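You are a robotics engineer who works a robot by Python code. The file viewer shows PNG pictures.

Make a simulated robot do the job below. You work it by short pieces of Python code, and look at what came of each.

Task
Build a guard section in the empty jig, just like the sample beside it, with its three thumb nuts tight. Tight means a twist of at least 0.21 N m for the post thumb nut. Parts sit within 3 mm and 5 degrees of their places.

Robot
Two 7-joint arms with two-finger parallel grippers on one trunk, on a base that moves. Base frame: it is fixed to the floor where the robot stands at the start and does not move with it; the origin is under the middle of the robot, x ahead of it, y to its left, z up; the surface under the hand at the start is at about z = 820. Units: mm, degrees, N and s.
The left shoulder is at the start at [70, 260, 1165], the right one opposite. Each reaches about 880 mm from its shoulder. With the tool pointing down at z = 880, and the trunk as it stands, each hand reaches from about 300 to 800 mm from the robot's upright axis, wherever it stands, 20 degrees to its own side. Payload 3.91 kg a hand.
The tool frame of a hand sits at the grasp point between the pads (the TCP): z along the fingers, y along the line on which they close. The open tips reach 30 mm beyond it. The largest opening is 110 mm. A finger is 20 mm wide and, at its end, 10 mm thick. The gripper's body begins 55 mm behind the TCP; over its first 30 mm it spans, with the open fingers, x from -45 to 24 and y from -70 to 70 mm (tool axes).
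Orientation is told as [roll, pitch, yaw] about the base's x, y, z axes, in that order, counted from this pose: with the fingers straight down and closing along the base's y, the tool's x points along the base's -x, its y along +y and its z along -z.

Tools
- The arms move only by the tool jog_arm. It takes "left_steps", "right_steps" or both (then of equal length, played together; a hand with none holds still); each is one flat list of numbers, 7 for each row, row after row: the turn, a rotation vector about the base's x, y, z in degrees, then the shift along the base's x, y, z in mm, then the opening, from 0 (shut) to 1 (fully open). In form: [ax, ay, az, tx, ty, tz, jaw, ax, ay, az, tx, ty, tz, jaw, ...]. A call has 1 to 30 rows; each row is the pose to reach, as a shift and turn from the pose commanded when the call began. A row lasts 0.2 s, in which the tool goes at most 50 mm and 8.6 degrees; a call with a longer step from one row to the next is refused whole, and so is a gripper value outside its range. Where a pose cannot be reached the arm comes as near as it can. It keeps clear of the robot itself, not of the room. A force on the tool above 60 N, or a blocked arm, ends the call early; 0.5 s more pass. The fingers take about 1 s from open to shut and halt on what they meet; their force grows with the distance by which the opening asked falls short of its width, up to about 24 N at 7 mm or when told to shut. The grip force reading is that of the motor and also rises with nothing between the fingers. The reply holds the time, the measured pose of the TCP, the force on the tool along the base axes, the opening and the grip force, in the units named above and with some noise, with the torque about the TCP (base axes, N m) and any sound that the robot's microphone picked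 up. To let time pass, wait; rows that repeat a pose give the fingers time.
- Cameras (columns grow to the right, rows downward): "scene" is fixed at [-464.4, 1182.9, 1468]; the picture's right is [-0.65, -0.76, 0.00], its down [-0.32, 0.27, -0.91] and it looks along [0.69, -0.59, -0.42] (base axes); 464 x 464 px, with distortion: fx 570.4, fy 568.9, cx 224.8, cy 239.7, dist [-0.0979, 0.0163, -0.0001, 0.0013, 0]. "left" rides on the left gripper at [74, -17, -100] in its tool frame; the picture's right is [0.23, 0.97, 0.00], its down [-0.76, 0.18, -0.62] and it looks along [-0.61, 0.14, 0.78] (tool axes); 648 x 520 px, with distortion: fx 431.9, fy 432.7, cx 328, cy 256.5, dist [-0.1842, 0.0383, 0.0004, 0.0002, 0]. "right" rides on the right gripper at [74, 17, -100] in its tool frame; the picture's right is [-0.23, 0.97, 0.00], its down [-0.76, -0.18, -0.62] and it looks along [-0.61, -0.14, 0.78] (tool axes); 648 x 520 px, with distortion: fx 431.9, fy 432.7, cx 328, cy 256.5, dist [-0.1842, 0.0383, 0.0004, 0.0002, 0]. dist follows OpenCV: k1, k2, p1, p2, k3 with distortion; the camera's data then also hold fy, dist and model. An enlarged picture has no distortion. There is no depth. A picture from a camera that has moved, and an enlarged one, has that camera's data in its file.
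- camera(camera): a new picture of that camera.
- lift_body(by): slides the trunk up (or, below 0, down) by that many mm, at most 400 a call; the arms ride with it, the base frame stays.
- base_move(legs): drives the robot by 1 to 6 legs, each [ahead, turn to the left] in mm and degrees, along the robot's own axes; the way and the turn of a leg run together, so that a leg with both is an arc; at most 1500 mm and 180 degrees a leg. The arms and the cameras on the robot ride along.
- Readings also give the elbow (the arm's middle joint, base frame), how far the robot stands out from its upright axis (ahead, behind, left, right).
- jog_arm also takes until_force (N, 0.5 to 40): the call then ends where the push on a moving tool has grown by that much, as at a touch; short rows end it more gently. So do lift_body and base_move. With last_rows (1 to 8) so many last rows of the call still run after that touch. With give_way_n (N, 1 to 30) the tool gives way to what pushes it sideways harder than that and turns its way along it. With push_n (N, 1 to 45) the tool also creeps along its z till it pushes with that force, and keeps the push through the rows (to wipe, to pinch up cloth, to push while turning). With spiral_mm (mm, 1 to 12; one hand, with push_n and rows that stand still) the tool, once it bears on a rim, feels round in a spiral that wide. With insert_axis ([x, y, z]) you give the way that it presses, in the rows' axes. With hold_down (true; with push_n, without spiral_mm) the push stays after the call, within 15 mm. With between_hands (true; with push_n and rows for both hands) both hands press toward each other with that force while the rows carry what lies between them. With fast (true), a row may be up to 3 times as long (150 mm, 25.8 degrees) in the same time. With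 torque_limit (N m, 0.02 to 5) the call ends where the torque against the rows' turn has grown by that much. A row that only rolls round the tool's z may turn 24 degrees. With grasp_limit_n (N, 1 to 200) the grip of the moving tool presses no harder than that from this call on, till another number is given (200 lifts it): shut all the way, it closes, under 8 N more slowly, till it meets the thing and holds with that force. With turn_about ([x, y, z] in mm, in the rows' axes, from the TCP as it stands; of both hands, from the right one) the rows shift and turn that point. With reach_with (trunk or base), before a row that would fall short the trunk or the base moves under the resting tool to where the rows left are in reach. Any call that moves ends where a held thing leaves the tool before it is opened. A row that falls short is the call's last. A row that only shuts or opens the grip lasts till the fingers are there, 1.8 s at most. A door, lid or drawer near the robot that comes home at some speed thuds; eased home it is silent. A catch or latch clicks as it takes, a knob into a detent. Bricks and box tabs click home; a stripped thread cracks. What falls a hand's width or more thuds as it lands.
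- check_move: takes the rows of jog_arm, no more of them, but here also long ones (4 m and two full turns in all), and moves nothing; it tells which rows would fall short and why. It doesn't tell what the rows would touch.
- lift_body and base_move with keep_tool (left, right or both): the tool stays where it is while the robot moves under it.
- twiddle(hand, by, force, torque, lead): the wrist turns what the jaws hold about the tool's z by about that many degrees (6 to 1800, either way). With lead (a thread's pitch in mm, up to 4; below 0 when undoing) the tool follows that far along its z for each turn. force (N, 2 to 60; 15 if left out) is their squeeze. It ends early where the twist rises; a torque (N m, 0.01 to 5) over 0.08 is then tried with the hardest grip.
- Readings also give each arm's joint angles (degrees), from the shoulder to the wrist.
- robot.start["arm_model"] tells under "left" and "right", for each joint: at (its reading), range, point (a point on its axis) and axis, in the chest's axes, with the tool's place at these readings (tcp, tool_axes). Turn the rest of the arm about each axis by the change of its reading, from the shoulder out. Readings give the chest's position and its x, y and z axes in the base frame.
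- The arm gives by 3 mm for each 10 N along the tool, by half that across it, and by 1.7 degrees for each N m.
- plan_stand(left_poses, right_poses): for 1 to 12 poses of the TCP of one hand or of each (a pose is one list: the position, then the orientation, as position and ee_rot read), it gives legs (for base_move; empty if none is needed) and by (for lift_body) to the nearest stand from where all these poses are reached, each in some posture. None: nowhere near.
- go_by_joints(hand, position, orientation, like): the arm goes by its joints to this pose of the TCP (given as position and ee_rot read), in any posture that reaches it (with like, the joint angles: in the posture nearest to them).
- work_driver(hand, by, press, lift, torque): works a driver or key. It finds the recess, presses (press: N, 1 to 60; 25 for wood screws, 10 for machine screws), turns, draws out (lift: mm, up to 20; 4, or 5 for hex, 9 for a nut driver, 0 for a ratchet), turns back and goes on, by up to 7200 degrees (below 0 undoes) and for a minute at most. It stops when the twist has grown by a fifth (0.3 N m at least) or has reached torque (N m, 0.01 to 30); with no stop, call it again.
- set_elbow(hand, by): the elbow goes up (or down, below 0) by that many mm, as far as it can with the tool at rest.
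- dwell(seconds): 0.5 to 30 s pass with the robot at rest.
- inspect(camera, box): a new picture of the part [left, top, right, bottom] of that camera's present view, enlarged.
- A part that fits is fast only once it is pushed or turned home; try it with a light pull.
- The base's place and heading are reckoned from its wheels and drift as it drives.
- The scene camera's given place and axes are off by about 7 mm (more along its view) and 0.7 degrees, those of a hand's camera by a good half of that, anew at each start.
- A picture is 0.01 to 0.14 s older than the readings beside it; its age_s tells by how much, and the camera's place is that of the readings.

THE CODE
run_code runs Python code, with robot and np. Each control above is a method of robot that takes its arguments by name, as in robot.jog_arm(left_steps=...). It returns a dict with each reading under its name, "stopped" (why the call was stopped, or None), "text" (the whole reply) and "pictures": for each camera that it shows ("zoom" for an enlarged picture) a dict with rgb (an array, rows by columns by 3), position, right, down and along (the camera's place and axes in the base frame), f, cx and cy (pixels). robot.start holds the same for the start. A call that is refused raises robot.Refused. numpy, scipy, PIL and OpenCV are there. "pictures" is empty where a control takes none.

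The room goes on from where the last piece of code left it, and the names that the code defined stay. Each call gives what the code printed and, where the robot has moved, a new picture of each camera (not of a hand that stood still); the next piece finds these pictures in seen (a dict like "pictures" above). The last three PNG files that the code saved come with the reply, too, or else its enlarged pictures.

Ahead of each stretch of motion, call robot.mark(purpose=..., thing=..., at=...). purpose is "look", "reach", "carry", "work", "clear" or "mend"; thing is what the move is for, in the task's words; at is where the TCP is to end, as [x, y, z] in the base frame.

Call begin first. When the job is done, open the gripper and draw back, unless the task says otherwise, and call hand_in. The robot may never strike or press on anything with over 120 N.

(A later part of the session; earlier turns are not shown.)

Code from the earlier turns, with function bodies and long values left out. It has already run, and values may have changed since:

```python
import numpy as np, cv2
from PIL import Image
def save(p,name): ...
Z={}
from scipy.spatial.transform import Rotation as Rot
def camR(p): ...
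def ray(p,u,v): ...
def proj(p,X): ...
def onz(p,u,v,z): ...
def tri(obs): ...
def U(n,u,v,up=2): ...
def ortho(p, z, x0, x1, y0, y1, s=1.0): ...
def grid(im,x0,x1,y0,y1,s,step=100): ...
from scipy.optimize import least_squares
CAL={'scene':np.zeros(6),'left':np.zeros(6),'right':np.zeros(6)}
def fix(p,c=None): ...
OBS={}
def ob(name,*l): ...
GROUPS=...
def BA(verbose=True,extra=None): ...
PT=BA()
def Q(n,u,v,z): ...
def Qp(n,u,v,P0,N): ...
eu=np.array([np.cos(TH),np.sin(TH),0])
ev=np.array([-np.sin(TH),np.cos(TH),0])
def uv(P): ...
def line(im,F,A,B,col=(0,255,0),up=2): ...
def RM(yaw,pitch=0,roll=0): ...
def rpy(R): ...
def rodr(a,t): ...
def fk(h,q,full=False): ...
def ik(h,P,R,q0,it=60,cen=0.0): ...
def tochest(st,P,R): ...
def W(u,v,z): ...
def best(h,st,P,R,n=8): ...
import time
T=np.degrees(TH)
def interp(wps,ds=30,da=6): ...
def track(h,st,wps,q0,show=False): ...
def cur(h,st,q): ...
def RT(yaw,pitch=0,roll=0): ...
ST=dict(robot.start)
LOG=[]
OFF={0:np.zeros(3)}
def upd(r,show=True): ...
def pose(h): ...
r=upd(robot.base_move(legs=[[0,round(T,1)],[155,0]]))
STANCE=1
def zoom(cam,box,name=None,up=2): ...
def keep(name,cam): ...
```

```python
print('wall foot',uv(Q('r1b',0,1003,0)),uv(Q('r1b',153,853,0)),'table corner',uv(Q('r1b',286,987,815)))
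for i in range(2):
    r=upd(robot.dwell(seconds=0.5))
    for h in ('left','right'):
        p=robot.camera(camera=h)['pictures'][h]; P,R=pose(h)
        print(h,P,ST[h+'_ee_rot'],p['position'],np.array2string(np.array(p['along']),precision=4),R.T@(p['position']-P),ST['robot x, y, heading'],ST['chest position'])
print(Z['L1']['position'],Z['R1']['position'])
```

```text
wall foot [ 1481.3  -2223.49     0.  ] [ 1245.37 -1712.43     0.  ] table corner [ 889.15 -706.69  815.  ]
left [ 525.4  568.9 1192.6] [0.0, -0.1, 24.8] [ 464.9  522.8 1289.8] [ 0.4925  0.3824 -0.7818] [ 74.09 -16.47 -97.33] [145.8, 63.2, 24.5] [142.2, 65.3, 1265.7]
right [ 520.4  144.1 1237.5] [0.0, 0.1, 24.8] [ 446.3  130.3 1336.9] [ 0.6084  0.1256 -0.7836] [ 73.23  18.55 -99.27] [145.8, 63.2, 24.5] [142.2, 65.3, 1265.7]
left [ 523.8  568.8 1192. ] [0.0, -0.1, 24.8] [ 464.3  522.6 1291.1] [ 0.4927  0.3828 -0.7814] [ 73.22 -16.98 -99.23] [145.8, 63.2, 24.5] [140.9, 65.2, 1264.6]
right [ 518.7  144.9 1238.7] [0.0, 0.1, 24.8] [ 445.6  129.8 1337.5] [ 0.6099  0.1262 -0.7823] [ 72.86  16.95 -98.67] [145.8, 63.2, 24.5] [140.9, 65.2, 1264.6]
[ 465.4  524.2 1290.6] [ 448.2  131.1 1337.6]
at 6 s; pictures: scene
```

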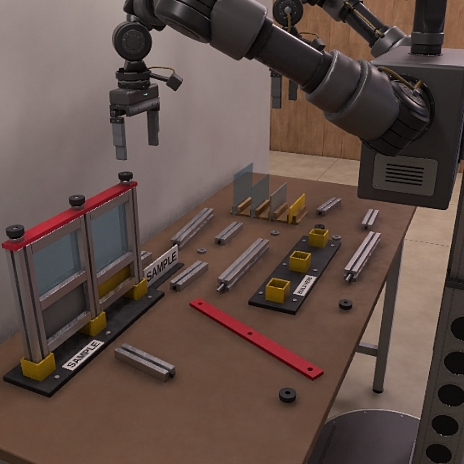

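```python
from scipy.sparse import lil_matrix
def mount(s):
    az=np.radians(13.2); el=np.radians(38.6)
    t=np.array([76*np.cos(az),s*76*np.sin(az),-100.])
    al=np.array([-np.sin(el)*np.cos(az),-s*np.sin(el)*np.sin(az),np.cos(el)]); rt=np.array([-s*np.sin(az),np.cos(az),0]); dn=np.cross(al,rt)
    return t,np.array([rt,dn,al])
MT={'left':mount(-1),'right':mount(1)}; print(MT)
def orth(R): u_,s_,vt=np.linalg.svd(R); return u_@vt
def Rz(d): return rodr([0,0,1],np.radians(d))
PIV=np.array([400.,200,0])
def r2w(P,st=None):
    o=OFF[STANCE if st is None else st]; return Rz(o[2])@(np.array(P,float)-PIV)+PIV+[o[0],o[1],0]
def w2r(P,st=None):
    o=OFF[STANCE if st is None else st]; return Rz(-o[2])@(np.array(P,float)-PIV-[o[0],o[1],0])+PIV
SHOT={}
def sid(p): return (p['cam'],)+tuple(np.round(p['position'],2))
def fix(p,shot=True):
    R=orth(camR(p)); t=np.array(p['position'],float); c=CAL[p['cam']].copy()
    if p['cam']!='scene':
        t=r2w(t,p['st']); R=R@Rz(OFF[p['st']][2]).T
        if shot: c=c+SHOT.get(sid(p),np.zeros(6))
    q=dict(p); q['position']=t+c[:3]@R
    q['right'],q['down'],q['along']=Rot.from_rotvec(np.radians(c[3:])).as_matrix().T@R
    return q
def nxy(p,u,v):
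    q=dict(p); q['right'],q['down'],q['along']=np.eye(3); d=ray(q,u,v)[1]; return d[:2]/d[2]
FING=[]  # cam, xy, sx, sy, width
def fob(n,u,v,sx,sy,w=110): p,a,b=U(n,u,v); FING.append((p['cam'],nxy(p,a,b),sx,sy,w))
fob('h',337,307,1,-1); fob('h',340,527,-1,-1); fob('r',422,398,1,1); fob('r',332,573,-1,1)
fob('i',163,610,1,-1); fob('i',257,782,-1,-1); fob('r1a',1139,490,1,1); fob('r1a',1136,712,-1,1)
EXTRA=[]
def BA(verbose=True):
    names=list(OBS); cams=['scene','left','right']; sts=[s for s in OFF if s>0]
    shots=sorted({sid(Z[n]) for k in OBS for n,_,_ in OBS[k] if Z[n]['cam']!='scene'})
    X0=[PT[k] if k in PT else tri([(fix(Z[n]),u,v) for n,u,v in OBS[k]])[0] for k in names]
    L=[(i,Z[n],nxy(Z[n],u,v),k,n) for i,k in enumerate(names) for n,u,v in OBS[k]]
    pi=np.array([l[0] for l in L]); xy=np.array([l[2] for l in L]); ci=np.array([cams.index(l[1]['cam']) for l in L])
    si=np.array([shots.index(sid(l[1]))+1 if l[1]['cam']!='scene' else 0 for l in L]); oi=np.array([sts.index(l[1]['st'])+1 if l[1]['cam']!='scene' and l[1]['st']>0 else 0 for l in L])
    Rr=np.array([orth(camR(l[1])) for l in L]); tr=np.array([l[1]['position'] for l in L],float)
    n1=18; n2=n1+3*len(sts); n3=n2+6*len(shots); n4=n3+3
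    x0=np.concatenate([CAL[c] for c in cams]+[OFF[s] for s in sts]+[SHOT.get(s,np.zeros(6)) for s in shots]+[np.zeros(3)]+X0)
    gi=[np.array([names.index(k) for k in g if k in names]) for g in GROUPS]
    fc=np.array([cams.index(f[0]) for f in FING]); fxy=np.array([f[1] for f in FING]); fs=np.array([f[2:] for f in FING],float)
    fR=np.array([MT[f[0]][1] for f in FING]); ft=np.array([MT[f[0]][0] for f in FING])
    def res(x,rep=False):
        C=x[:18].reshape(3,6); O=np.vstack([np.zeros(3),x[n1:n2].reshape(-1,3)]); S=np.vstack([np.zeros(6),x[n2:n3].reshape(-1,6)]); fa=x[n3:n4]; P=x[n4:].reshape(-1,3)
        X=P[pi]-PIV; o=O[oi]; X=X-np.c_[o[:,:2],np.zeros(len(o))]; a=-np.radians(o[:,2])
        X=np.c_[np.cos(a)*X[:,0]-np.sin(a)*X[:,1],np.sin(a)*X[:,0]+np.cos(a)*X[:,1],X[:,2]]+PIV
        c=C[ci]+S[si]; Y=np.einsum('nij,nj->ni',Rr,X-tr)-c[:,:3]; Y=Rot.from_rotvec(np.radians(c[:,3:])).inv().apply(Y)
        e=(Y[:,:2]/Y[:,2:]-xy)*Y[:,2:]; sg=np.hypot(0.2,Y[:,2:]*np.where(ci==0,0.00025,0.0005)[:,None])
        Fp=np.c_[fs[:,0]*(10+fa[0]),fs[:,1]*(fs[:,2]/2+fa[1]),np.full(len(fs),30+fa[2])]
        Yf=Rot.from_rotvec(np.radians(C[fc][:,3:])).inv().apply(np.einsum('nij,nj->ni',fR,Fp-ft)-C[fc][:,:3]); ef=(Yf[:,:2]/Yf[:,2:]-fxy)*Yf[:,2:]
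        if rep: return C,O,S,fa,P,e,ef
        r=[(e/sg).ravel(),ef.ravel()/0.3,fa/[.5,.3,.7],C[0]/[4,4,6,.5,.5,.5],(C[1:]/[2.3,2.3,3,.3,.3,.3]).ravel(),(O[1:]/[8,8,1]).ravel(),(S[1:]/[.6,.6,.6,.07,.07,.07]).ravel()]
        r+=[(P[g,2]-P[g,2].mean())/0.2 for g in gi]
        if EXTRA:
            D=dict(zip(names,P)); r+=[np.atleast_1d(f(D)) for f in EXTRA]
        return np.concatenate(r)
    s=least_squares(res,x0,loss='soft_l1',f_scale=2.5,x_scale='jac',max_nfev=30)
    C,O,S,fa,P,e,ef=res(s.x,True)
    for i,c in enumerate(cams): CAL[c]=C[i].copy()
    for i,k in enumerate(sts): OFF[k]=O[i+1].copy()
    for i,k in enumerate(shots): SHOT[k]=S[i+1].copy()
    PT.update(dict(zip(names,P.copy())))
    if verbose:
        cov=np.linalg.pinv(s.jac.T@s.jac); sd=np.sqrt(np.diag(cov))
        for i,c in enumerate(cams): print(c,CAL[c],'+-',sd[6*i:6*i+6])
        print('off',OFF,'fing',fa,'cost',round(s.cost,1),'n',len(L),'rms',e.std().round(2),'fing rms',ef.std().round(2))
        for l,ee in zip(L,e):
            if np.linalg.norm(ee)>0.9: print('  res',l[3],l[4],ee)
ob('wC',('r1a',229,219),('r1b',905,320)); ob('wA',('r1a',955,531),('r1c',151,809)); ob('nB',('r1b',609,75))
ob('P2fn',('r1a',595,58)); ob('P2ff',('r1a',614,180)); ob('P3fn',('r1a',1030,709)); ob('P3ff',('r1a',1040,785))
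ob('P3sn',('r1a',285,910),('h',208,831)); ob('P3sf',('r1a',316,972),('h',272,913))
ob('P2sn',('r1c',893,62),('j',534,701)); ob('P2sf',('r1c',869,205),('j',444,686))
ob('Rh_ln',('r1a',746,474)); ob('Rh_lf',('r1a',757,564)); ob('Rh_rn',('r1a',331,558),('j',642,254)); ob('Rh_rf',('r1a',354,643),('j',571,243))
ob('Rg_ln',('r1c',983,472)); ob('Rg_lf',('r1c',951,583)); ob('Rg_rn',('r1c',478,549)); ob('Rg_rf',('r1c',465,656))
ob('Rj_ln',('r1b',361,200)); ob('Rj_lf',('r1b',392,281)); ob('Rj_rn',('r1b',50,226)); ob('Rj_rf',('r1b',94,304))
ob('Rk_rn',('l1a',231,447)); ob('Rk_rf',('l1a',232,555)); ob('Rk_ln',('l1a',723,574),('g',778,818),('r1c',886,981)); ob('Rk_lf',('l1a',706,673),('g',759,908))
ob('sign_tr',('l1a',129,151)); ob('sign_tl',('l1a',855,325),('r1c',1110,779))
ob('sbR',('l1a',1063,149),('g',1175,290),('r1c',1222,554),('d',696,521)); ob('sbM',('l1b',570,237),('d',310,852),('b',911,349)); ob('sbL',('l1b',1033,358),('b',483,718))
ob('sstudR',('l1c',557,882),('c',562,85)); ob('sstudM',('l1b',1022,915),('c',110,302))
ob('Rl_fr',('l1b',748,49),('l',222,248)); ob('Rl_fl',('l1b',826,95),('l',106,325))
ob('bRf',('r1b',922,21),('f',536,213),('e',757,792))
ob('grey_tl',('r1b',745,526)); ob('grey_tr',('r1b',429,595),('e',596,254)); ob('yel_tl',('r1b',703,352),('e',626,495)); ob('yel_tr',('r1b',380,430),('e',761,361))
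GROUPS=[['wA','wB','wC'],[k for k in OBS if k[0]=='P'],[k for k in OBS if k[0]=='R'],[k for k in OBS if k[:2]=='SR'],['sign_tr','sign_tl'],['sbR','sbM','sbL','bRn','bRf'],['sstudR','sstudM'],['grey_tl','grey_tr'],['yel_tl','yel_tr']]
t=time.time(); BA(); print(time.time()-t)
for k,v in PT.items(): print(k,uv(v),end='; ')
# wall from its end edge
o1,d1=ray(fix(Z['r1b']),*U('r1b',80,925)[1:]); o2,d2=ray(fix(Z['q']),*U('q',662,200)[1:])
tt=np.linalg.solve(np.c_[d1[:2],-d2[:2]],(o2-o1)[:2]); print('\nwall edge',uv(o1+tt[0]*d1))
```

```text
{'left': (array([  73.99,  -17.35, -100.  ]), array([[ 0.23,  0.97,  0.  ],
       [-0.76,  0.18, -0.62],
       [-0.61,  0.14,  0.78]])), 'right': (array([  73.99,   17.35, -100.  ]), array([[-0.23,  0.97,  0.  ],
       [-0.76, -0.18, -0.62],
       [-0.61, -0.14,  0.78]]))}
scene [ 3.68 -2.55  7.4   0.7   0.14  0.39] +- [2.4  1.6  2.58 0.04 0.09 0.05]
left [ 3.03  0.15 -1.65  0.25 -0.5   0.24] +- [0.29 0.5  0.94 0.09 0.09 0.08]
right [ 0.73 -0.53  4.37  0.22 -0.17 -0.45] +- [0.28 0.51 0.92 0.1  0.08 0.08]
off {0: array([0., 0., 0.]), 1: array([-0.91,  1.15,  0.11])} fing [-0.33  0.05 -0.08] cost 55.5 n 137 rms 0.22 fing rms 0.19
  res Rh_lf j [-0.3  -0.92]
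3.0004489421844482
wA [712.99  28.15 823.69]; wC [ 575.47 -164.45  823.7 ]; wB [ 405.35 -202.84  823.76]; nB [ 466.6  -245.02  829.57]; P2fn [554.66 -58.15 844.9 ]; P2ff [583.65 -58.42 844.82]; P3ff [797.98  46.5  844.87]; P3fn [769.13  44.21 844.76]; Rh_ln [675.57 -33.77 834.91]; Rh_lf [704.6  -34.11 834.88]; Rg_ln [660.15 243.96 835.05]; Rg_lf [689.06 242.58 834.86]; Rg_rn [651.16 116.05 835.05]; Rg_rf [680.41 114.5  834.92]; Ri_ln [ 327.92 -302.49  834.93]; Ri_lf [ 357.31 -301.16  834.91]; Ri_rn [ 331.54 -430.62  835.01]; Ri_rf [ 360.29 -429.48  834.94]; Rj_ln [ 482.77 -357.64  835.  ]; Rj_lf [ 511.82 -362.8   834.9 ]; Rj_rn [ 463.18 -485.03  835.03]; Rj_rf [ 491.96 -489.33  834.94]; SR_nl [ 416.6  -104.79  863.21]; SR_nr [ 416.18 -146.38  863.1 ]; SR_fr [ 457.96 -146.66  863.03]; SR_fl [ 457.97 -105.09  863.1 ]; bRn [ 397.19 -125.53  830.25]; grey_tl [ 618.33 -236.17  902.9 ]; Rk_rn [810.93 121.3  835.03]; Rk_rf [839.93 120.26 834.93]; sign_tr [739.02 114.79 869.06]; sign_tl [738.97 274.54 869.15]; P3sn [ 792.55 -210.82  844.84]; P3sf [ 821.38 -207.87  844.85]; P2sn [557.29 197.7  844.89]; P2sf [586.36 198.2  844.68]; Rh_rn [ 674.05 -161.73  835.03]; Rh_rf [ 703.51 -162.26  834.95]; Rk_ln [816.29 249.64 834.93]; Rk_lf [845.17 248.8  835.01]; sbR [699.36 315.31 830.26]; sbM [700.08 475.96 830.24]; sbL [700.39 636.52 830.23]; sstudR [ 739.68  315.16 1114.55]; sstudM [ 740.15  475.9  1114.62]; Rl_fr [644.01 499.62 835.  ]; Rl_fl [649.38 527.58 834.9 ]; bRf [ 477.09 -125.74  830.18]; grey_tr [ 617.83 -378.42  902.85]; yel_tl [ 558.   -236.01  873.19]; yel_tr [ 557.34 -377.83  873.12]; 
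wall edge [ 903.41 -989.14  670.64]
at 6 s; pictures: none, as the robot has not moved
```

```python
EST={}
def est(h,p=None):
    # best estimate of the TCP pose in the reported frame: mean of reading and camera place
    if p is None: p=robot.camera(camera=h)['pictures'][h]
    t,M=MT[h]; Rc=orth(camR(p)).T@M; Pc=np.array(p['position'])-Rc@t
    P,R=pose(h); Rm=Rot.from_rotvec(0.5*Rot.from_matrix(Rc@R.T).as_rotvec()).as_matrix()@R
    return (P+Pc)/2,Rm
def now(h):
    P,R=est(h); return r2w(P),Rz(OFF[STANCE][2])@R
def setpose(p,h):
    P,R=est(h); t,M=MT[h]; p['position']=P+R@t; p['right'],p['down'],p['along']=M@R.T
def zoom(cam,box,name=None,up=2):
    r=robot.inspect(camera=cam,box=[int(b) for b in box]); p=dict(r['pictures']['zoom']); p['cam']=cam; p['st']=STANCE
    if cam!='scene': setpose(p,cam)
    if name:
        Z[name]=p
        im=Image.fromarray(p['rgb']); im=im.resize((im.width*up,im.height*up),Image.LANCZOS); im.save(name+'.png')
    return p
def keep(name,cam):
    p=dict(robot.camera(camera=cam)['pictures'][cam]); p['cam']=cam; p['st']=STANCE
    if cam!='scene': setpose(p,cam)
    Z[name]=p; return p
JAW={'left':1.0,'right':1.0}
def lerp(a,b,s):
    return (a[0]+(b[0]-a[0])*s, Rot.from_rotvec(s*Rot.from_matrix(b[1]@a[1].T).as_rotvec()).as_matrix()@a[1], a[2]+(b[2]-a[2])*s)
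def plen(a,b,vs,ws): return max(np.linalg.norm(b[0]-a[0])/vs, np.degrees(Rot.from_matrix(b[1]@a[1].T).magnitude())/ws)
def dense(w,vs,ws):
    # w: list of (P,R,jaw,blend_mm)
    out=[w[0][:3]]; prev=w[0][:3]
    for i in range(1,len(w)):
        c=w[i][:3]
        if i<len(w)-1 and w[i][3]>0:
            a,b=w[i-1][:3],w[i+1][:3]; la,lb=plen(a,c,vs,ws)*vs,plen(c,b,vs,ws)*vs
            A=lerp(c,a,min(0.5 if i>1 else 0.8,w[i][3]/max(la,1e-6))); B=lerp(c,b,min(0.5 if i<len(w)-2 else 0.8,w[i][3]/max(lb,1e-6)))
            out+=[lerp(prev,A,s) for s in np.linspace(0,1,12)[1:]]
            out+=[lerp(lerp(A,c,s),lerp(c,B,s),s) for s in np.linspace(0,1,14)[1:]]; prev=B
        else:
            out+=[lerp(prev,c,s) for s in np.linspace(0,1,12)[1:]]; prev=c
    cs=np.r_[0,np.cumsum([plen(a,b,vs,ws)+1e-6 for a,b in zip(out[:-1],out[1:])])]
    return out,cs
def sample(out,cs,n):
    ramp=min(2.5,n/3); t=np.arange(n)+0.5; v=np.minimum(1,np.minimum(t/ramp+0.15,(n-t)/ramp+0.05)); s=np.cumsum(v)/v.sum()*cs[-1]
    res=[]
    for x in s:
        k=min(max(np.searchsorted(cs,x),1),len(cs)-1); res.append(lerp(out[k-1],out[k],min(1,(x-cs[k-1])/(cs[k]-cs[k-1]))))
    return res
def plan(paths,vs=42,ws=7.5,nmin=2):
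    D={}; start={}
    for h,wp in paths.items():
        P,R=now(h); start[h]=(P,R); w=[(P,R,JAW[h],0)]
        for x in wp:
            x=list(x)+[None]*(4-len(x)); w.append((np.array(x[0],float),w[-1][1] if x[1] is None else x[1],w[-1][2] if x[2] is None else x[2],60 if x[3] is None else x[3]))
        D[h]=dense(w,vs,ws)
    L=max(d[1][-1] for d in D.values()); n=max(nmin,int(np.ceil(L+min(2.2,L*0.6))))
    return start,{h:sample(*D[h],n) for h in D}
def rows(ref,seq):
    Ro=Rz(-OFF[STANCE][2]); out=[]
    for P,R,j in seq: out+=list(Ro@np.degrees(Rot.from_matrix(R@ref[1].T).as_rotvec()))+list(Ro@(P-ref[0]))+[float(np.clip(j,0,1))]
    return [round(float(x),3) for x in out]
def check(paths,**k):
    start,S=plan(paths,**k); n=len(next(iter(S.values()))); idx=np.unique(np.round(np.linspace(0,n-1,min(n,30))).astype(int))
    r=robot.check_move(**{h+'_steps':rows(start[h],[S[h][i] for i in idx]) for h in S}); print(n,'rows:',r['text']); return r['text']=='every row is in reach'
def show(h):
    P,R=now(h); e=rpy(Rz(-T)@R)
    print(h,'uvz',uv(P),'rpy_t',e,'F',uvf(ST[h+'_contact_force']),'Tq',uvf(ST[h+'_torque']),'w',ST[h+'_width'],'g',ST[h+'_grip_force'],'q',np.round(ST[h+'_joint angles']),'elb',uv(r2w(ST[h+'_elbow'])).round())
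def uvf(F): return uv(np.array(F,float))
def extra_text(r):
    std=('clock','left_','right_','trunk travel','robot x','stands out','chest')
    for l in r['text'].split('\n'):
        if not l.startswith(std): print('  >>',l)
def go(paths,vs=42,ws=7.5,nmin=2,hold=0,pre=True,**kw):
    if pre and not check(paths,vs=vs,ws=ws,nmin=nmin): raise RuntimeError('not in reach')
    start,S=plan(paths,vs,ws,nmin); S={h:s+[s[-1]]*hold for h,s in S.items()}; n=len(next(iter(S.values())))
    parts=int(np.ceil(n/30)); cut=np.linspace(0,n,parts+1).round().astype(int); ref=start
    for a,b in zip(cut[:-1],cut[1:]):
        r=upd(robot.jog_arm(**{h+'_steps':rows(ref[h],S[h][a:b]) for h in S},**kw)); extra_text(r)
        for h in S: JAW[h]=S[h][b-1][2]
        ref={h:S[h][b-1] for h in S}
        if r.get('stopped'): break
    for h in S: show(h)
    return r
def mark(purpose,thing,at): robot.mark(purpose=purpose,thing=thing,at=[round(float(x),1) for x in w2r(at)])
def bar(k):  # centre and table-frame yaw of a lying bar from its four top corners
    a,b=(('ln','lf'),('rn','rf')) if k[0]=='R' else (('fn','ff'),('sn','sf'))
    sep='_' if k[0]=='R' else ''
    A=np.mean([PT[k+sep+x] for x in a],0); B=np.mean([PT[k+sep+x] for x in b],0); d=uv(A-B)
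    if d[1]<0: d=-d
    return (A+B)/2,np.degrees(np.arctan2(-d[0],d[1]))
cP3,aP3=bar('P3'); cRk,aRk=bar('Rk'); print(uv(cP3),aP3,uv(cRk),aRk)
RP3=RT(-90+aP3,30); gP3=cP3-Rz(aP3)@ev*11; gP3[2]=849
RRk=RT(-90+aRk); gRk=cRk.copy(); gRk[2]=848.5
paths={'right':[(gP3+[0,0,190]-eu*60,RT(-70,22),0.55,120),(gP3+[0,0,80],RP3,0.5)],
       'left':[(W(790,190,1170),RT(-60),0.6,80),(gRk+[0,0,200],RRk,0.5),(gRk+[0,0,90],RRk,0.5)]}
check(paths)
st=(142,65,24.7,1265)
for h,g,R in (('right',gP3,RP3),('left',gRk,RRk)):
    w=[now(h)]+[x[:2] for x in paths[h]]+[(g,R)]; e,q,o=track(h,st,w,ST[h+'_joint angles'])
    pts=fk(h,q,True)[3]; print(h,e,q.round(),[uv(Rz(st[2])@p+[st[0],st[1],st[3]]).round() for p in pts[3:6]])
```

```text
[795.26 -81.99 844.83] 5.250608270979462 [828.08 185.   834.97] -2.3603321937840476
17 rows: every row is in reach
right 1.7798333146728284e-05 [  80.   11. -115.   49.  -42.   32. -135.] [array([ 594., -304., 1185.]), array([ 777., -198., 1085.]), array([ 805., -187., 1014.])]
left 0.0005287406157567594 [  82.   -1. -130.   30.  -60.   28.   39.] [array([ 598.,  230., 1193.]), array([ 804.,  158., 1107.]), array([ 828.,  185., 1039.])]
at 6 s; pictures: scene
```

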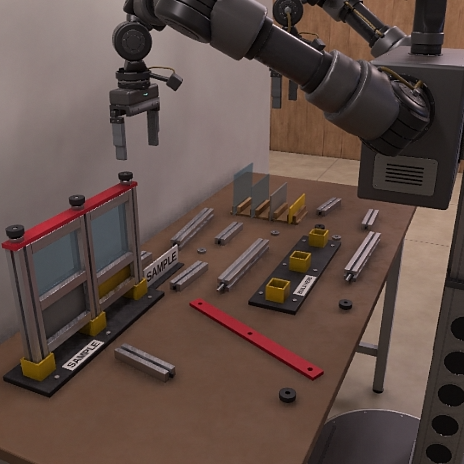

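```python
mark('reach','far post and far rail',gP3+[0,0,80])
r=go(paths)
def overlay(name,polys,up=2,out=None,col=(0,255,0)):
    p=Z[name]; F=fix(p); im=np.array(Image.fromarray(p['rgb']).resize((p['rgb'].shape[1]*up,p['rgb'].shape[0]*up),Image.LANCZOS))
    for pl in polys:
        pl=np.atleast_2d(pl)
        if len(pl)==1:
            a=((proj(F,pl)[0]+.5)*up-.5); cv2.circle(im,tuple(np.round(a*16).astype(int)),4*16,col,1,cv2.LINE_AA,4); continue
        pts=np.vstack([np.linspace(a,b,8) for a,b in zip(pl[:-1],pl[1:])]); a=(proj(F,pts)+.5)*up-.5
        cv2.polylines(im,[np.round(a*16).astype(np.int32)],False,col,1,cv2.LINE_AA,4)
    Image.fromarray(im).save((out or name)+'.png')
keep('R2','right'); keep('L2','left')
zoom('right',[100,0,520,336],'r2a'); zoom('left',[120,0,520,320],'l2a')
```

```text
17 rows: every row is in reach
  >> left joints allow a turn about the tool's z of: [230.0, -160.0]
  >> right joints allow a turn about the tool's z of: [330.0, -70.0]
right uvz [796.12 -93.66 928.43] rpy_t [ -0.13  29.8  -84.92] F [-0.19  0.31  0.2 ] Tq [-0.02 -0.02  0.  ] w 56.0 g 0.0 q [  87.   15. -109.   59.  -50.   29. -133.] elb [ 596. -332. 1233.]
left uvz [829.21 183.35 939.79] rpy_t [  0.07   0.1  -92.17] F [-0.79 -0.52  0.5 ] Tq [-0.    0.02  0.  ] w 54.8 g 0.2 q [  93.    4. -126.   44.  -65.   28.   44.] elb [ 605.  256. 1269.]
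at 10 s; pictures: scene, right, left, r2a.png, l2a.png
```

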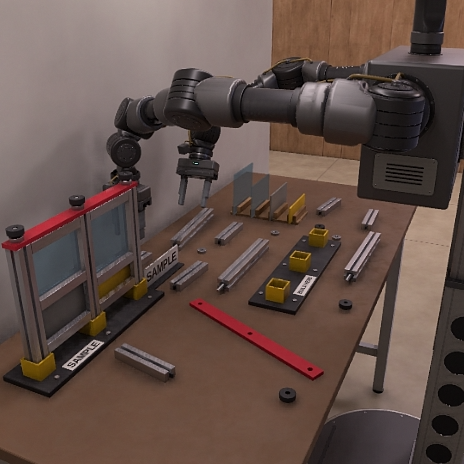

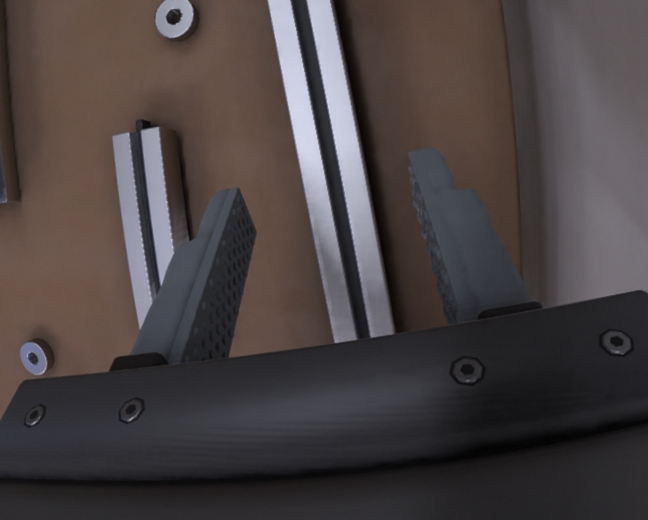

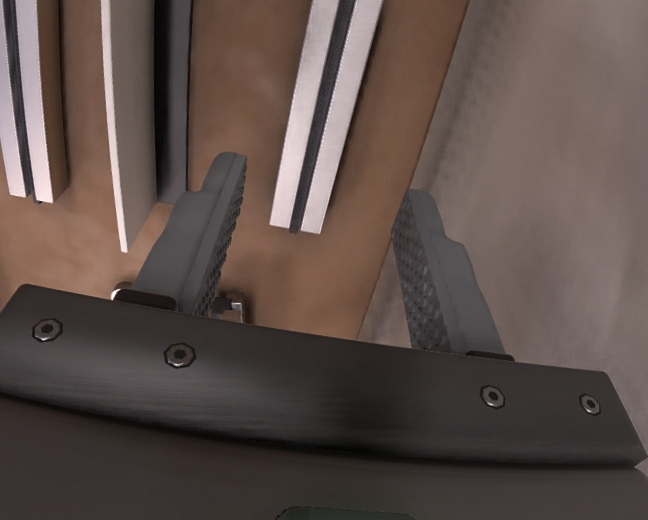

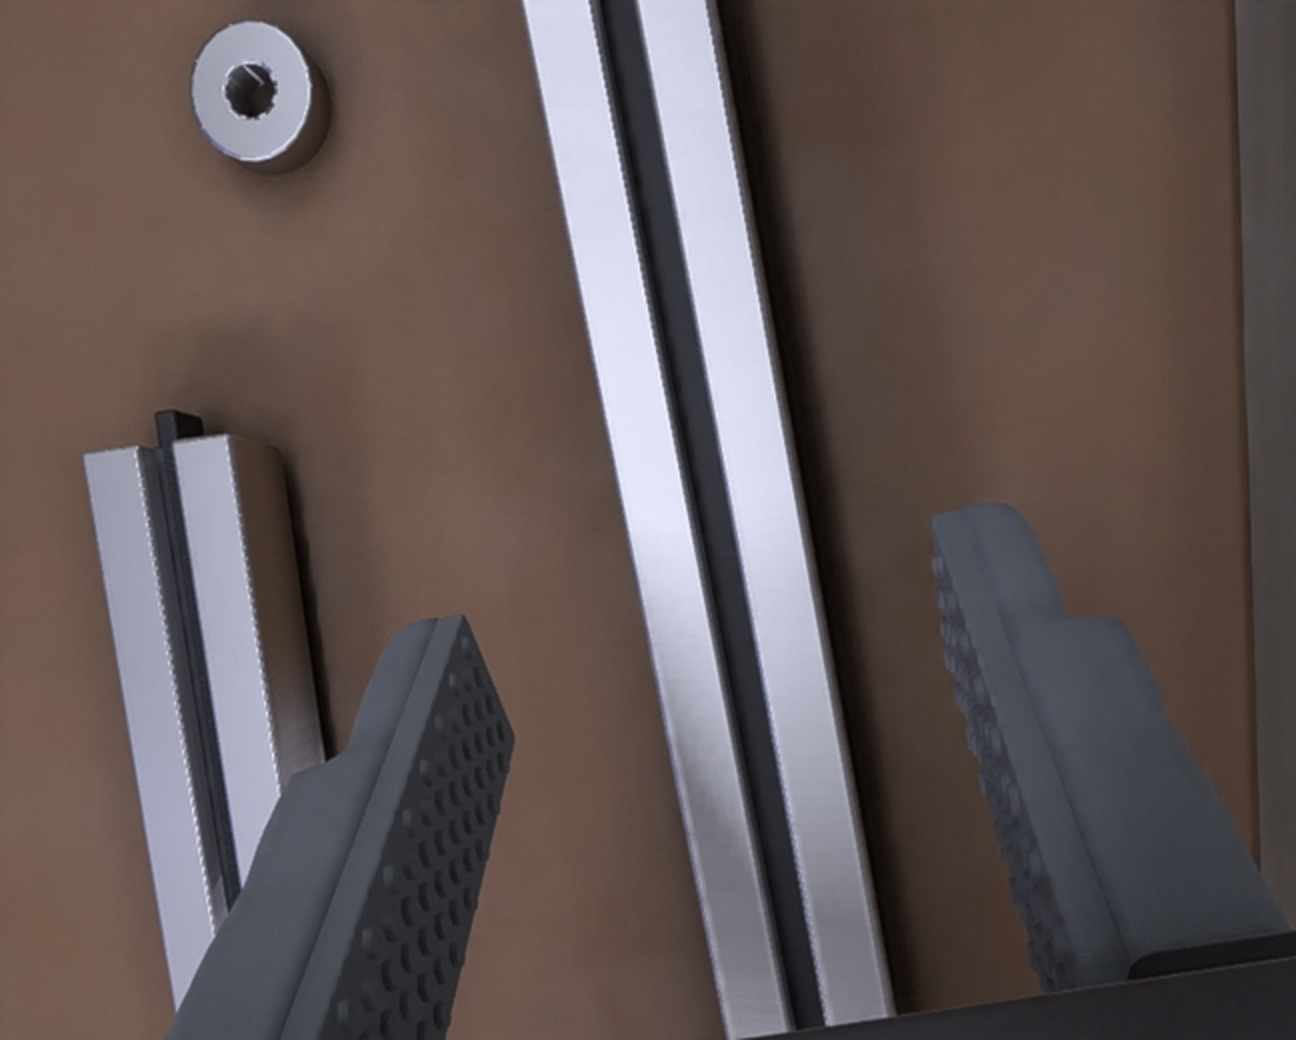

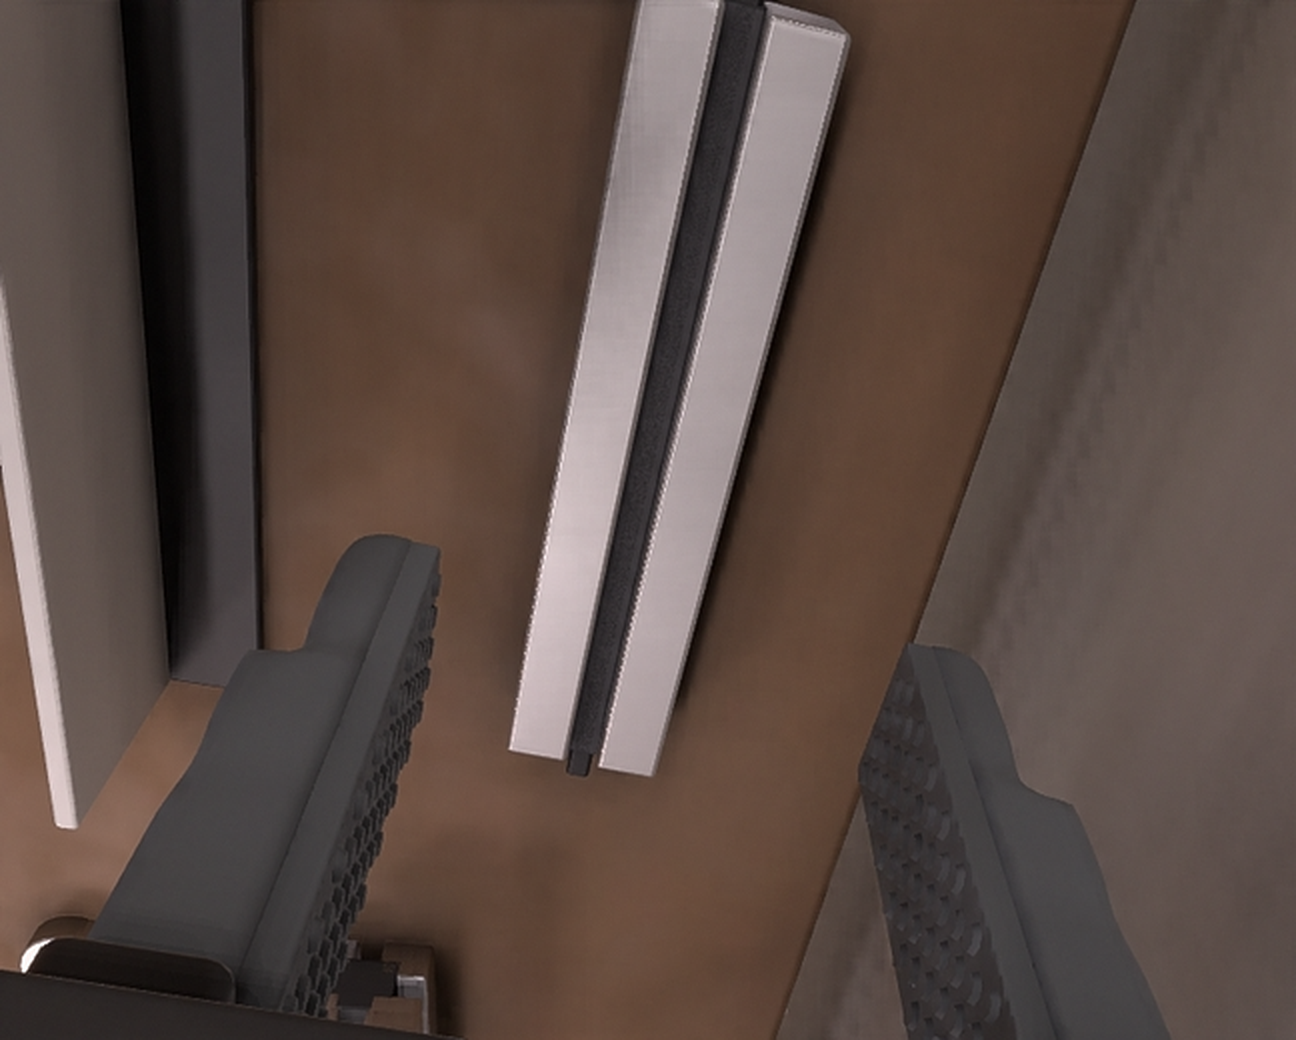

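```python
zoom('right',[0,300,125,400],'r2b'); zoom('left',[0,130,160,260],'l2b')
```

```text
at 10 s; pictures: r2b.png, l2b.png
```

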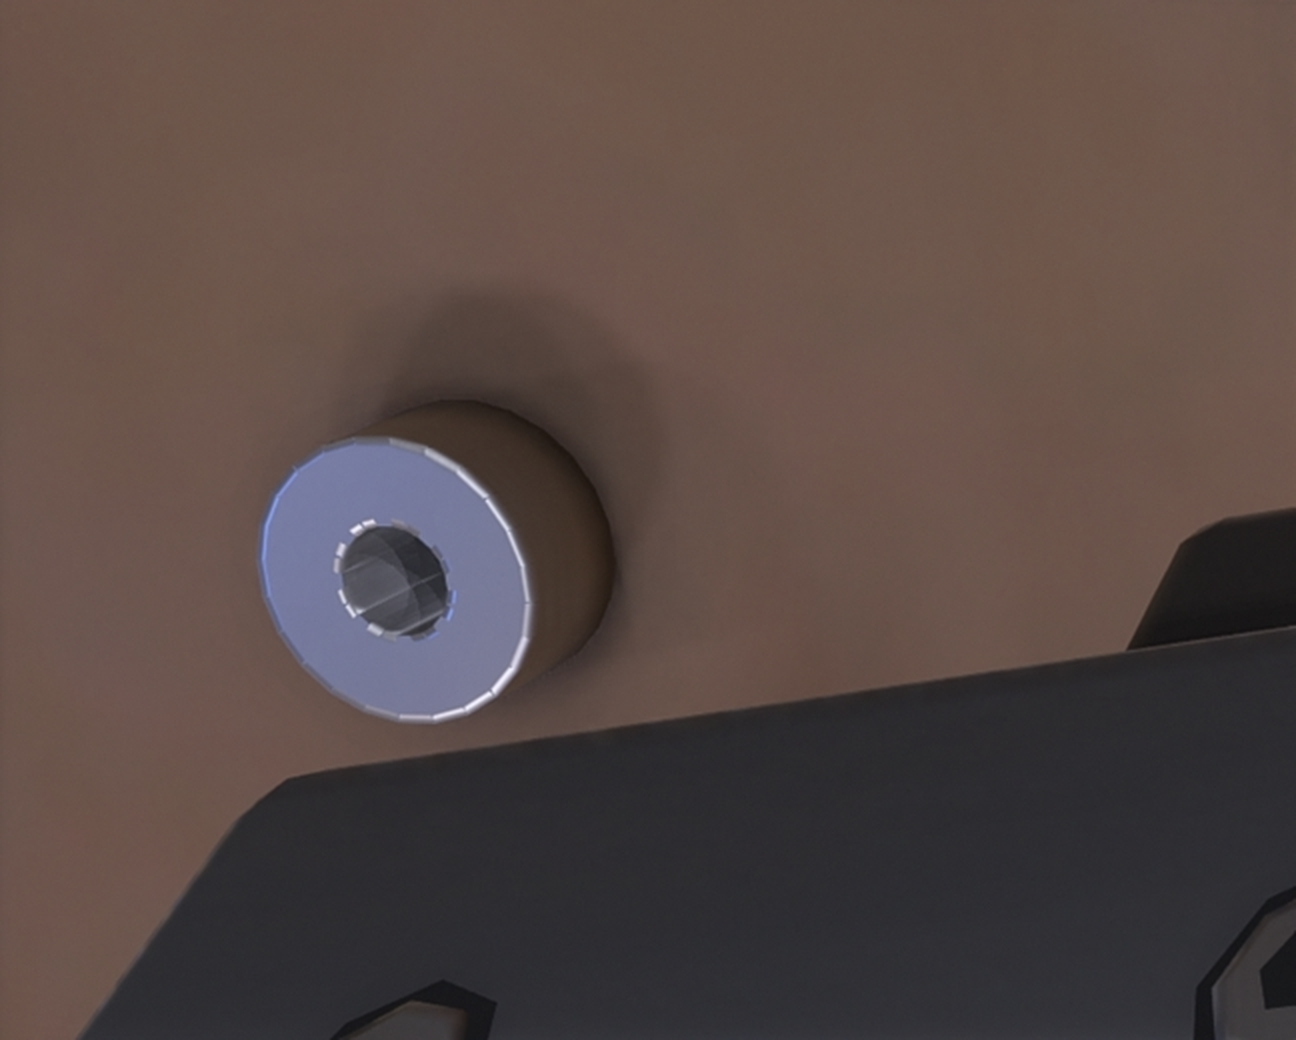

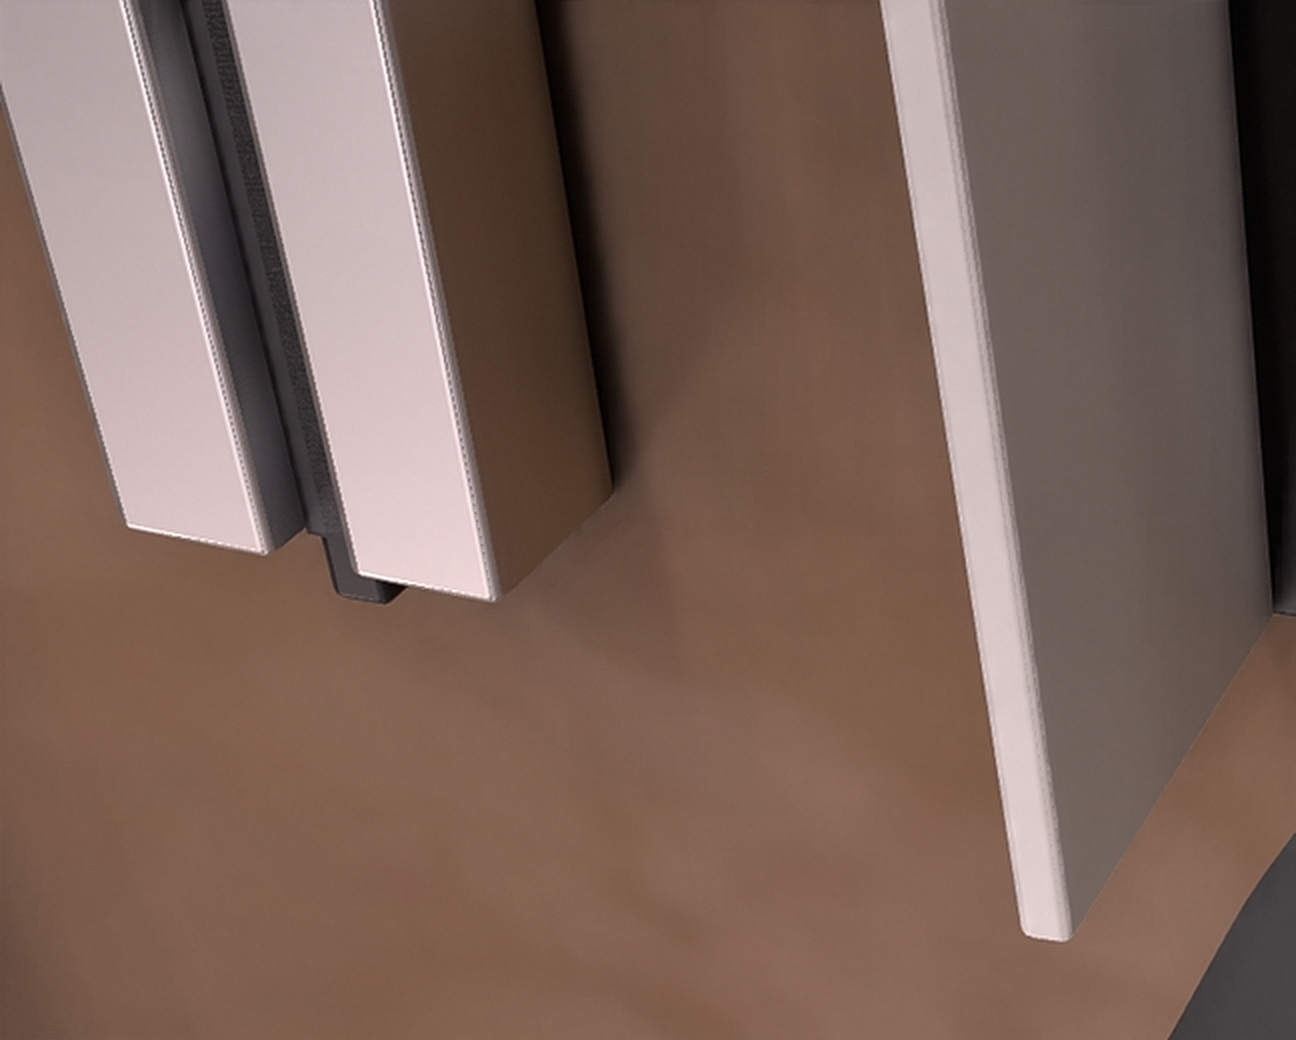

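```python
ob('wA',('r2a',249,90)); ob('Rh_ln',('r2a',84,455)); ob('Rh_lf',('r2a',228,436)); ob('wC',('r2b',395,580))
ob('Rk_rn',('l2a',510,749)); ob('Rk_rf',('l2a',654,774)); ob('Rk_lf',('l2a',847,40)); ob('sign_tr',('l2b',1046,936)); ob('Rg_rn',('l2b',128,525)); ob('Rg_rf',('l2b',490,596))
fob('r2a',463,615,1,-1,55); fob('r2a',514,739,-1,-1,55); fob('r2a',932,517,1,1,55); fob('l2a',440,548,1,-1,55); fob('l2a',913,644,1,1,55); fob('l2a',860,775,-1,1,55)
BA()
for k in ['wA','wC','P3fn','P3ff','P3sn','P3sf','Rk_rn','Rk_rf','Rk_ln','Rk_lf','SR_nl','SR_fr','sbR','sbM','sbL']: print(k,uv(PT[k]),end='; ')
zr=PT['Rk_rn'][2]; zp=PT['P3fn'][2]
print('\nrail section',[uv(Q('l2a',*c,zr)) for c in [(509,749),(563,759),(599,766),(655,775)]],'tongue',[uv(Q('l2a',*c,zr-6)) for c in [(567,772),(586,775)]])
print('Rg section',[uv(Q('l2b',*c,zr)) for c in [(125,527),(268,553),(356,574),(497,601)]], 'bottom',uv(Qp('l2b',613,490,Q('l2b',497,601,zr),eu)),'groove floor',uv(Qp('l2b',305,530,Q('l2b',268,553,zr),eu)))
print('post section',[uv(Q('r2a',*c,zp)) for c in [(523,2),(590,2),(637,2),(719,2),(725,1030),(791,1025),(822,1020),(895,1010)]])
print('washer',[uv(Q('r2b',*c,PT['wC'][2])) for c in [(260,560),(532,602),(341,572),(449,590)]])
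show('left'); show('right')
```

```text
scene [ 5.72 -6.01 10.17  0.7   0.13  0.42] +- [2.32 1.32 2.15 0.04 0.08 0.05]
left [ 2.91  0.27 -4.75  0.21 -0.48  0.25] +- [0.25 0.46 0.86 0.09 0.08 0.07]
right [ 0.89 -0.49  1.56  0.12 -0.19 -0.41] +- [0.24 0.48 0.84 0.09 0.07 0.07]
off {0: array([0., 0., 0.]), 1: array([-1.28,  1.14,  0.15])} fing [-0.12  1.28  0.17] cost 77.6 n 147 rms 0.22 fing rms 0.21
  res Rh_lf j [-0.21 -0.94]
wA [710.88  28.32 828.11]; wC [ 573.76 -163.57  828.07]; P3fn [766.73  44.22 849.18]; P3ff [795.5   46.49 849.29]; P3sn [ 790.03 -209.9   849.25]; P3sf [ 818.78 -206.99  849.26]; Rk_rn [808.62 120.96 839.45]; Rk_rf [837.57 120.   839.31]; Rk_ln [813.8  248.87 839.4 ]; Rk_lf [842.56 247.72 839.54]; SR_nl [ 415.39 -104.08  867.5 ]; SR_fr [ 456.59 -145.75  867.32]; sbR [697.28 314.27 834.7 ]; sbM [697.98 474.33 834.69]; sbL [698.29 634.29 834.67]; 
rail section [array([808.61, 120.97, 839.45]), array([819.39, 120.57, 839.45]), array([826.66, 120.22, 839.45]), array([838.02, 120.13, 839.45])] tongue [array([820.71, 113.32, 833.45]), array([824.66, 113.3 , 833.45])]
Rg section [array([648.93, 115.57, 839.45]), array([660.1 , 115.13, 839.45]), array([666.91, 114.34, 839.45]), array([678.14, 113.75, 839.45])] bottom [678.14 113.92 819.91] groove floor [660.1  114.57 834.48]
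post section [array([768.53,  24.17, 849.18]), array([779.33,  22.43, 849.18]), array([786.83,  21.22, 849.18]), array([799.74,  19.14, 849.18]), array([ 783.48, -149.01,  849.18]), array([ 795.45, -148.79,  849.18]), array([ 801.04, -148.2 ,  849.18]), array([ 814.02, -147.14,  849.18])]
washer [array([ 562.33, -161.25,  828.07]), array([ 585.42, -165.92,  828.07]), array([ 569.26, -162.61,  828.07]), array([ 578.4 , -164.57,  828.07])]
left uvz [828.74 183.78 939.79] rpy_t [  0.07   0.1  -92.13] F [-0.79 -0.52  0.5 ] Tq [-0.    0.02  0.  ] w 54.8 g 0.2 q [  93.    4. -126.   44.  -65.   28.   44.] elb [ 605.  256. 1269.]
right uvz [795.85 -93.26 928.43] rpy_t [ -0.13  29.8  -84.88] F [-0.19  0.31  0.2 ] Tq [-0.02 -0.02  0.  ] w 56.0 g 0.0 q [  87.   15. -109.   59.  -50.   29. -133.] elb [ 596. -331. 1233.]
at 10 s; pictures: none, as the robot has not moved
```

```python
EXTRA=[lambda D:(np.linalg.norm(D['sbR']-D['sbL'])-320)/0.15, lambda D:(D['Rk_rn'][2]-839.8)/0.7]
BA(False)
cP3,aP3=bar('P3'); cRk,aRk=bar('Rk'); print(uv(cP3),aP3,uv(cRk),aRk)
RP3=RT(-90+aP3,30); gP3=cP3-Rz(aP3)@ev*11; gP3[2]=854
RRk=RT(-90+aRk); gRk=cRk.copy(); gRk[2]=854
mark('reach','far post and far rail',gP3)
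r=go({'right':[(gP3,RP3,0.42)],'left':[(gRk,RRk,0.42)]},vs=25)
def grip(hs,j=0,n=1,**kw):
    if isinstance(hs,str): hs=[hs]
    r=upd(robot.jog_arm(**{h+'_steps':[0,0,0,0,0,0,j]*n for h in hs},**kw)); extra_text(r)
    for h in hs: JAW[h]=j; show(h)
    return r
r=grip(['left','right'])
```

```text
[792.7  -81.53 849.46] 5.24460741125147 [825.58 184.38 839.65] -2.2762137419439923
6 rows: every row is in reach
  >> left joints allow a turn about the tool's z of: [230.0, -140.0]
  >> right joints allow a turn about the tool's z of: [360.0, -60.0]
right uvz [792.89 -93.   855.23] rpy_t [  0.18  30.06 -84.66] F [1.06 0.39 0.6 ] Tq [-0.02  0.03 -0.03] w 46.0 g 0.1 q [  80.   12. -112.   51.  -44.   30. -136.] elb [ 591. -311. 1189.]
left uvz [824.81 185.93 852.73] rpy_t [ -0.07   0.14 -92.44] F [0.06 0.85 0.4 ] Tq [-0.   -0.01  0.  ] w 46.0 g 0.0 q [  83.   -0. -131.   33.  -59.   29.   42.] elb [ 599.  232. 1202.]
  >> left joints allow a turn about the tool's z of: [230.0, -140.0]
  >> right joints allow a turn about the tool's z of: [360.0, -60.0]
left uvz [824.97 185.94 852.64] rpy_t [ -0.09   0.13 -92.43] F [0.06 0.85 0.4 ] Tq [ 0.04 -0.01 -0.03] w 29.6 g 24.2 q [  83.   -1. -132.   32.  -59.   29.   41.] elb [ 596.  233. 1197.]
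right uvz [793.08 -92.87 855.03] rpy_t [  0.17  30.07 -84.67] F [ 0.2  -0.75  0.9 ] Tq [-0.05 -0.02 -0.03] w 29.8 g 24.3 q [  80.   12. -112.   51.  -44.   30. -136.] elb [ 594. -311. 1186.]
at 13 s; pictures: scene, right, left
```

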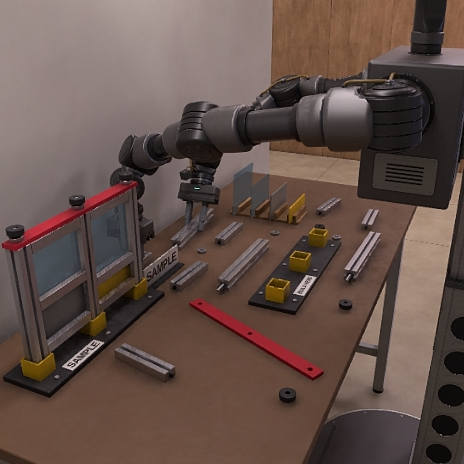

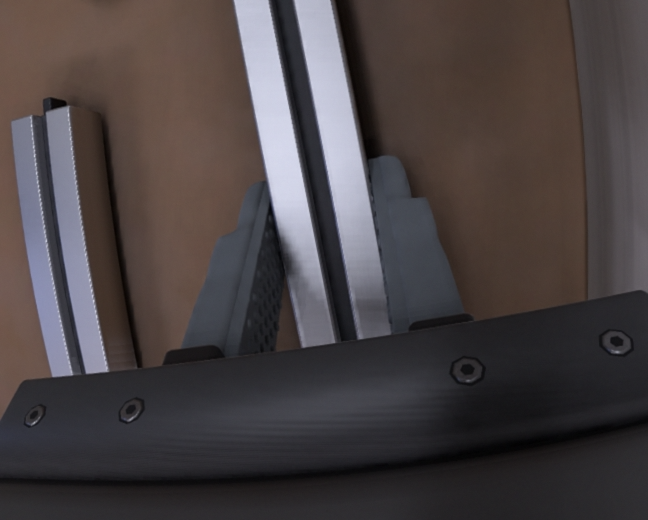

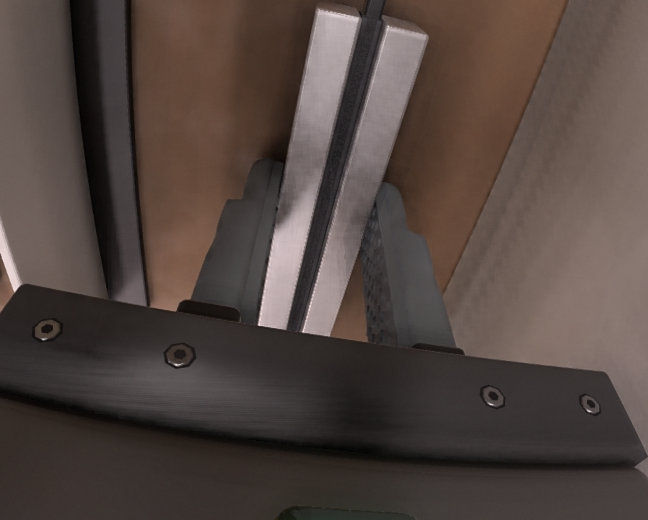

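```python
HOLD={}
def sethold(h,c,Ro,center_y=True):
    P,R=now(h); t=R.T@(c-P)
    if center_y: t[1]=0
    HOLD[h]=(t,R.T@Ro); print(h,'object in tool',t)
def objpose(h):
    P,R=now(h); return P+R@HOLD[h][0],R@HOLD[h][1]
def tcp_for(h,c,Ro):
    R=Ro@HOLD[h][1].T; return np.array(c,float)-R@HOLD[h][0],R
def yaw_of(h):
    y=now(h)[1][:,1]; a=np.degrees(np.arctan2(y[1],y[0]))-T; return (a+90)%180-90
sethold('right',cP3-[0,0,14.8],Rz(T+yaw_of('right'))); sethold('left',cRk-[0,0,9.8],Rz(T+yaw_of('left')))
keep('R3','right'); keep('L3','left')
Pr,Rr_=now('right'); Pl,Rl_=now('left')
mark('carry','far post and far rail',Pr+[0,0,130]-eu*130)
r=go({'right':[(Pr+[0,0,60],None,0,30),(Pr+[0,0,130]-eu*40,None)],'left':[(Pl+[0,0,60],None,0,30),(Pl+[0,0,140]-ev*35-eu*30,None)]},vs=30)
keep('R4','right'); keep('L4','left')
if ST['left_width']>27 and ST['right_width']>27 and not r['stopped']:
    r=upd(robot.base_move(legs=[[-90,0]])); STANCE=2; OFF[2]=OFF[1].copy(); extra_text(r); print(ST['robot x, y, heading'],ST['chest position']); show('left'); show('right')
```

```text
right object in tool [-0.4  0.  23.3]
left object in tool [-1.58  0.   22.79]
8 rows: every row is in reach
STOPPED: stopped in row 6 (left hand): the held thing left the tool; the commanded pose is now the measured one
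  >> left joints allow a turn about the tool's z of: [230.0, -140.0]
  >> right joints allow a turn about the tool's z of: [330.0, -70.0]
  >> stopped in row 6 (left hand): the held thing left the tool; the commanded pose is now the measured one
right uvz [786.11 -91.94 927.2 ] rpy_t [ -0.1   30.03 -84.87] F [ 0.25  0.77 -2.4 ] Tq [-0.03  0.05  0.03] w 29.8 g 24.4 q [  87.   17. -108.   64.  -49.   26. -131.] elb [ 593. -344. 1235.]
left uvz [818.74 176.7  932.63] rpy_t [ -0.12   0.16 -92.41] F [0.79 0.52 0.6 ] Tq [-0.04  0.06 -0.02] w 0.0 g 17.2 q [  93.    5. -122.   49.  -67.   22.   45.] elb [ 600.  271. 1267.]
at 15 s; pictures: scene, right, left
```

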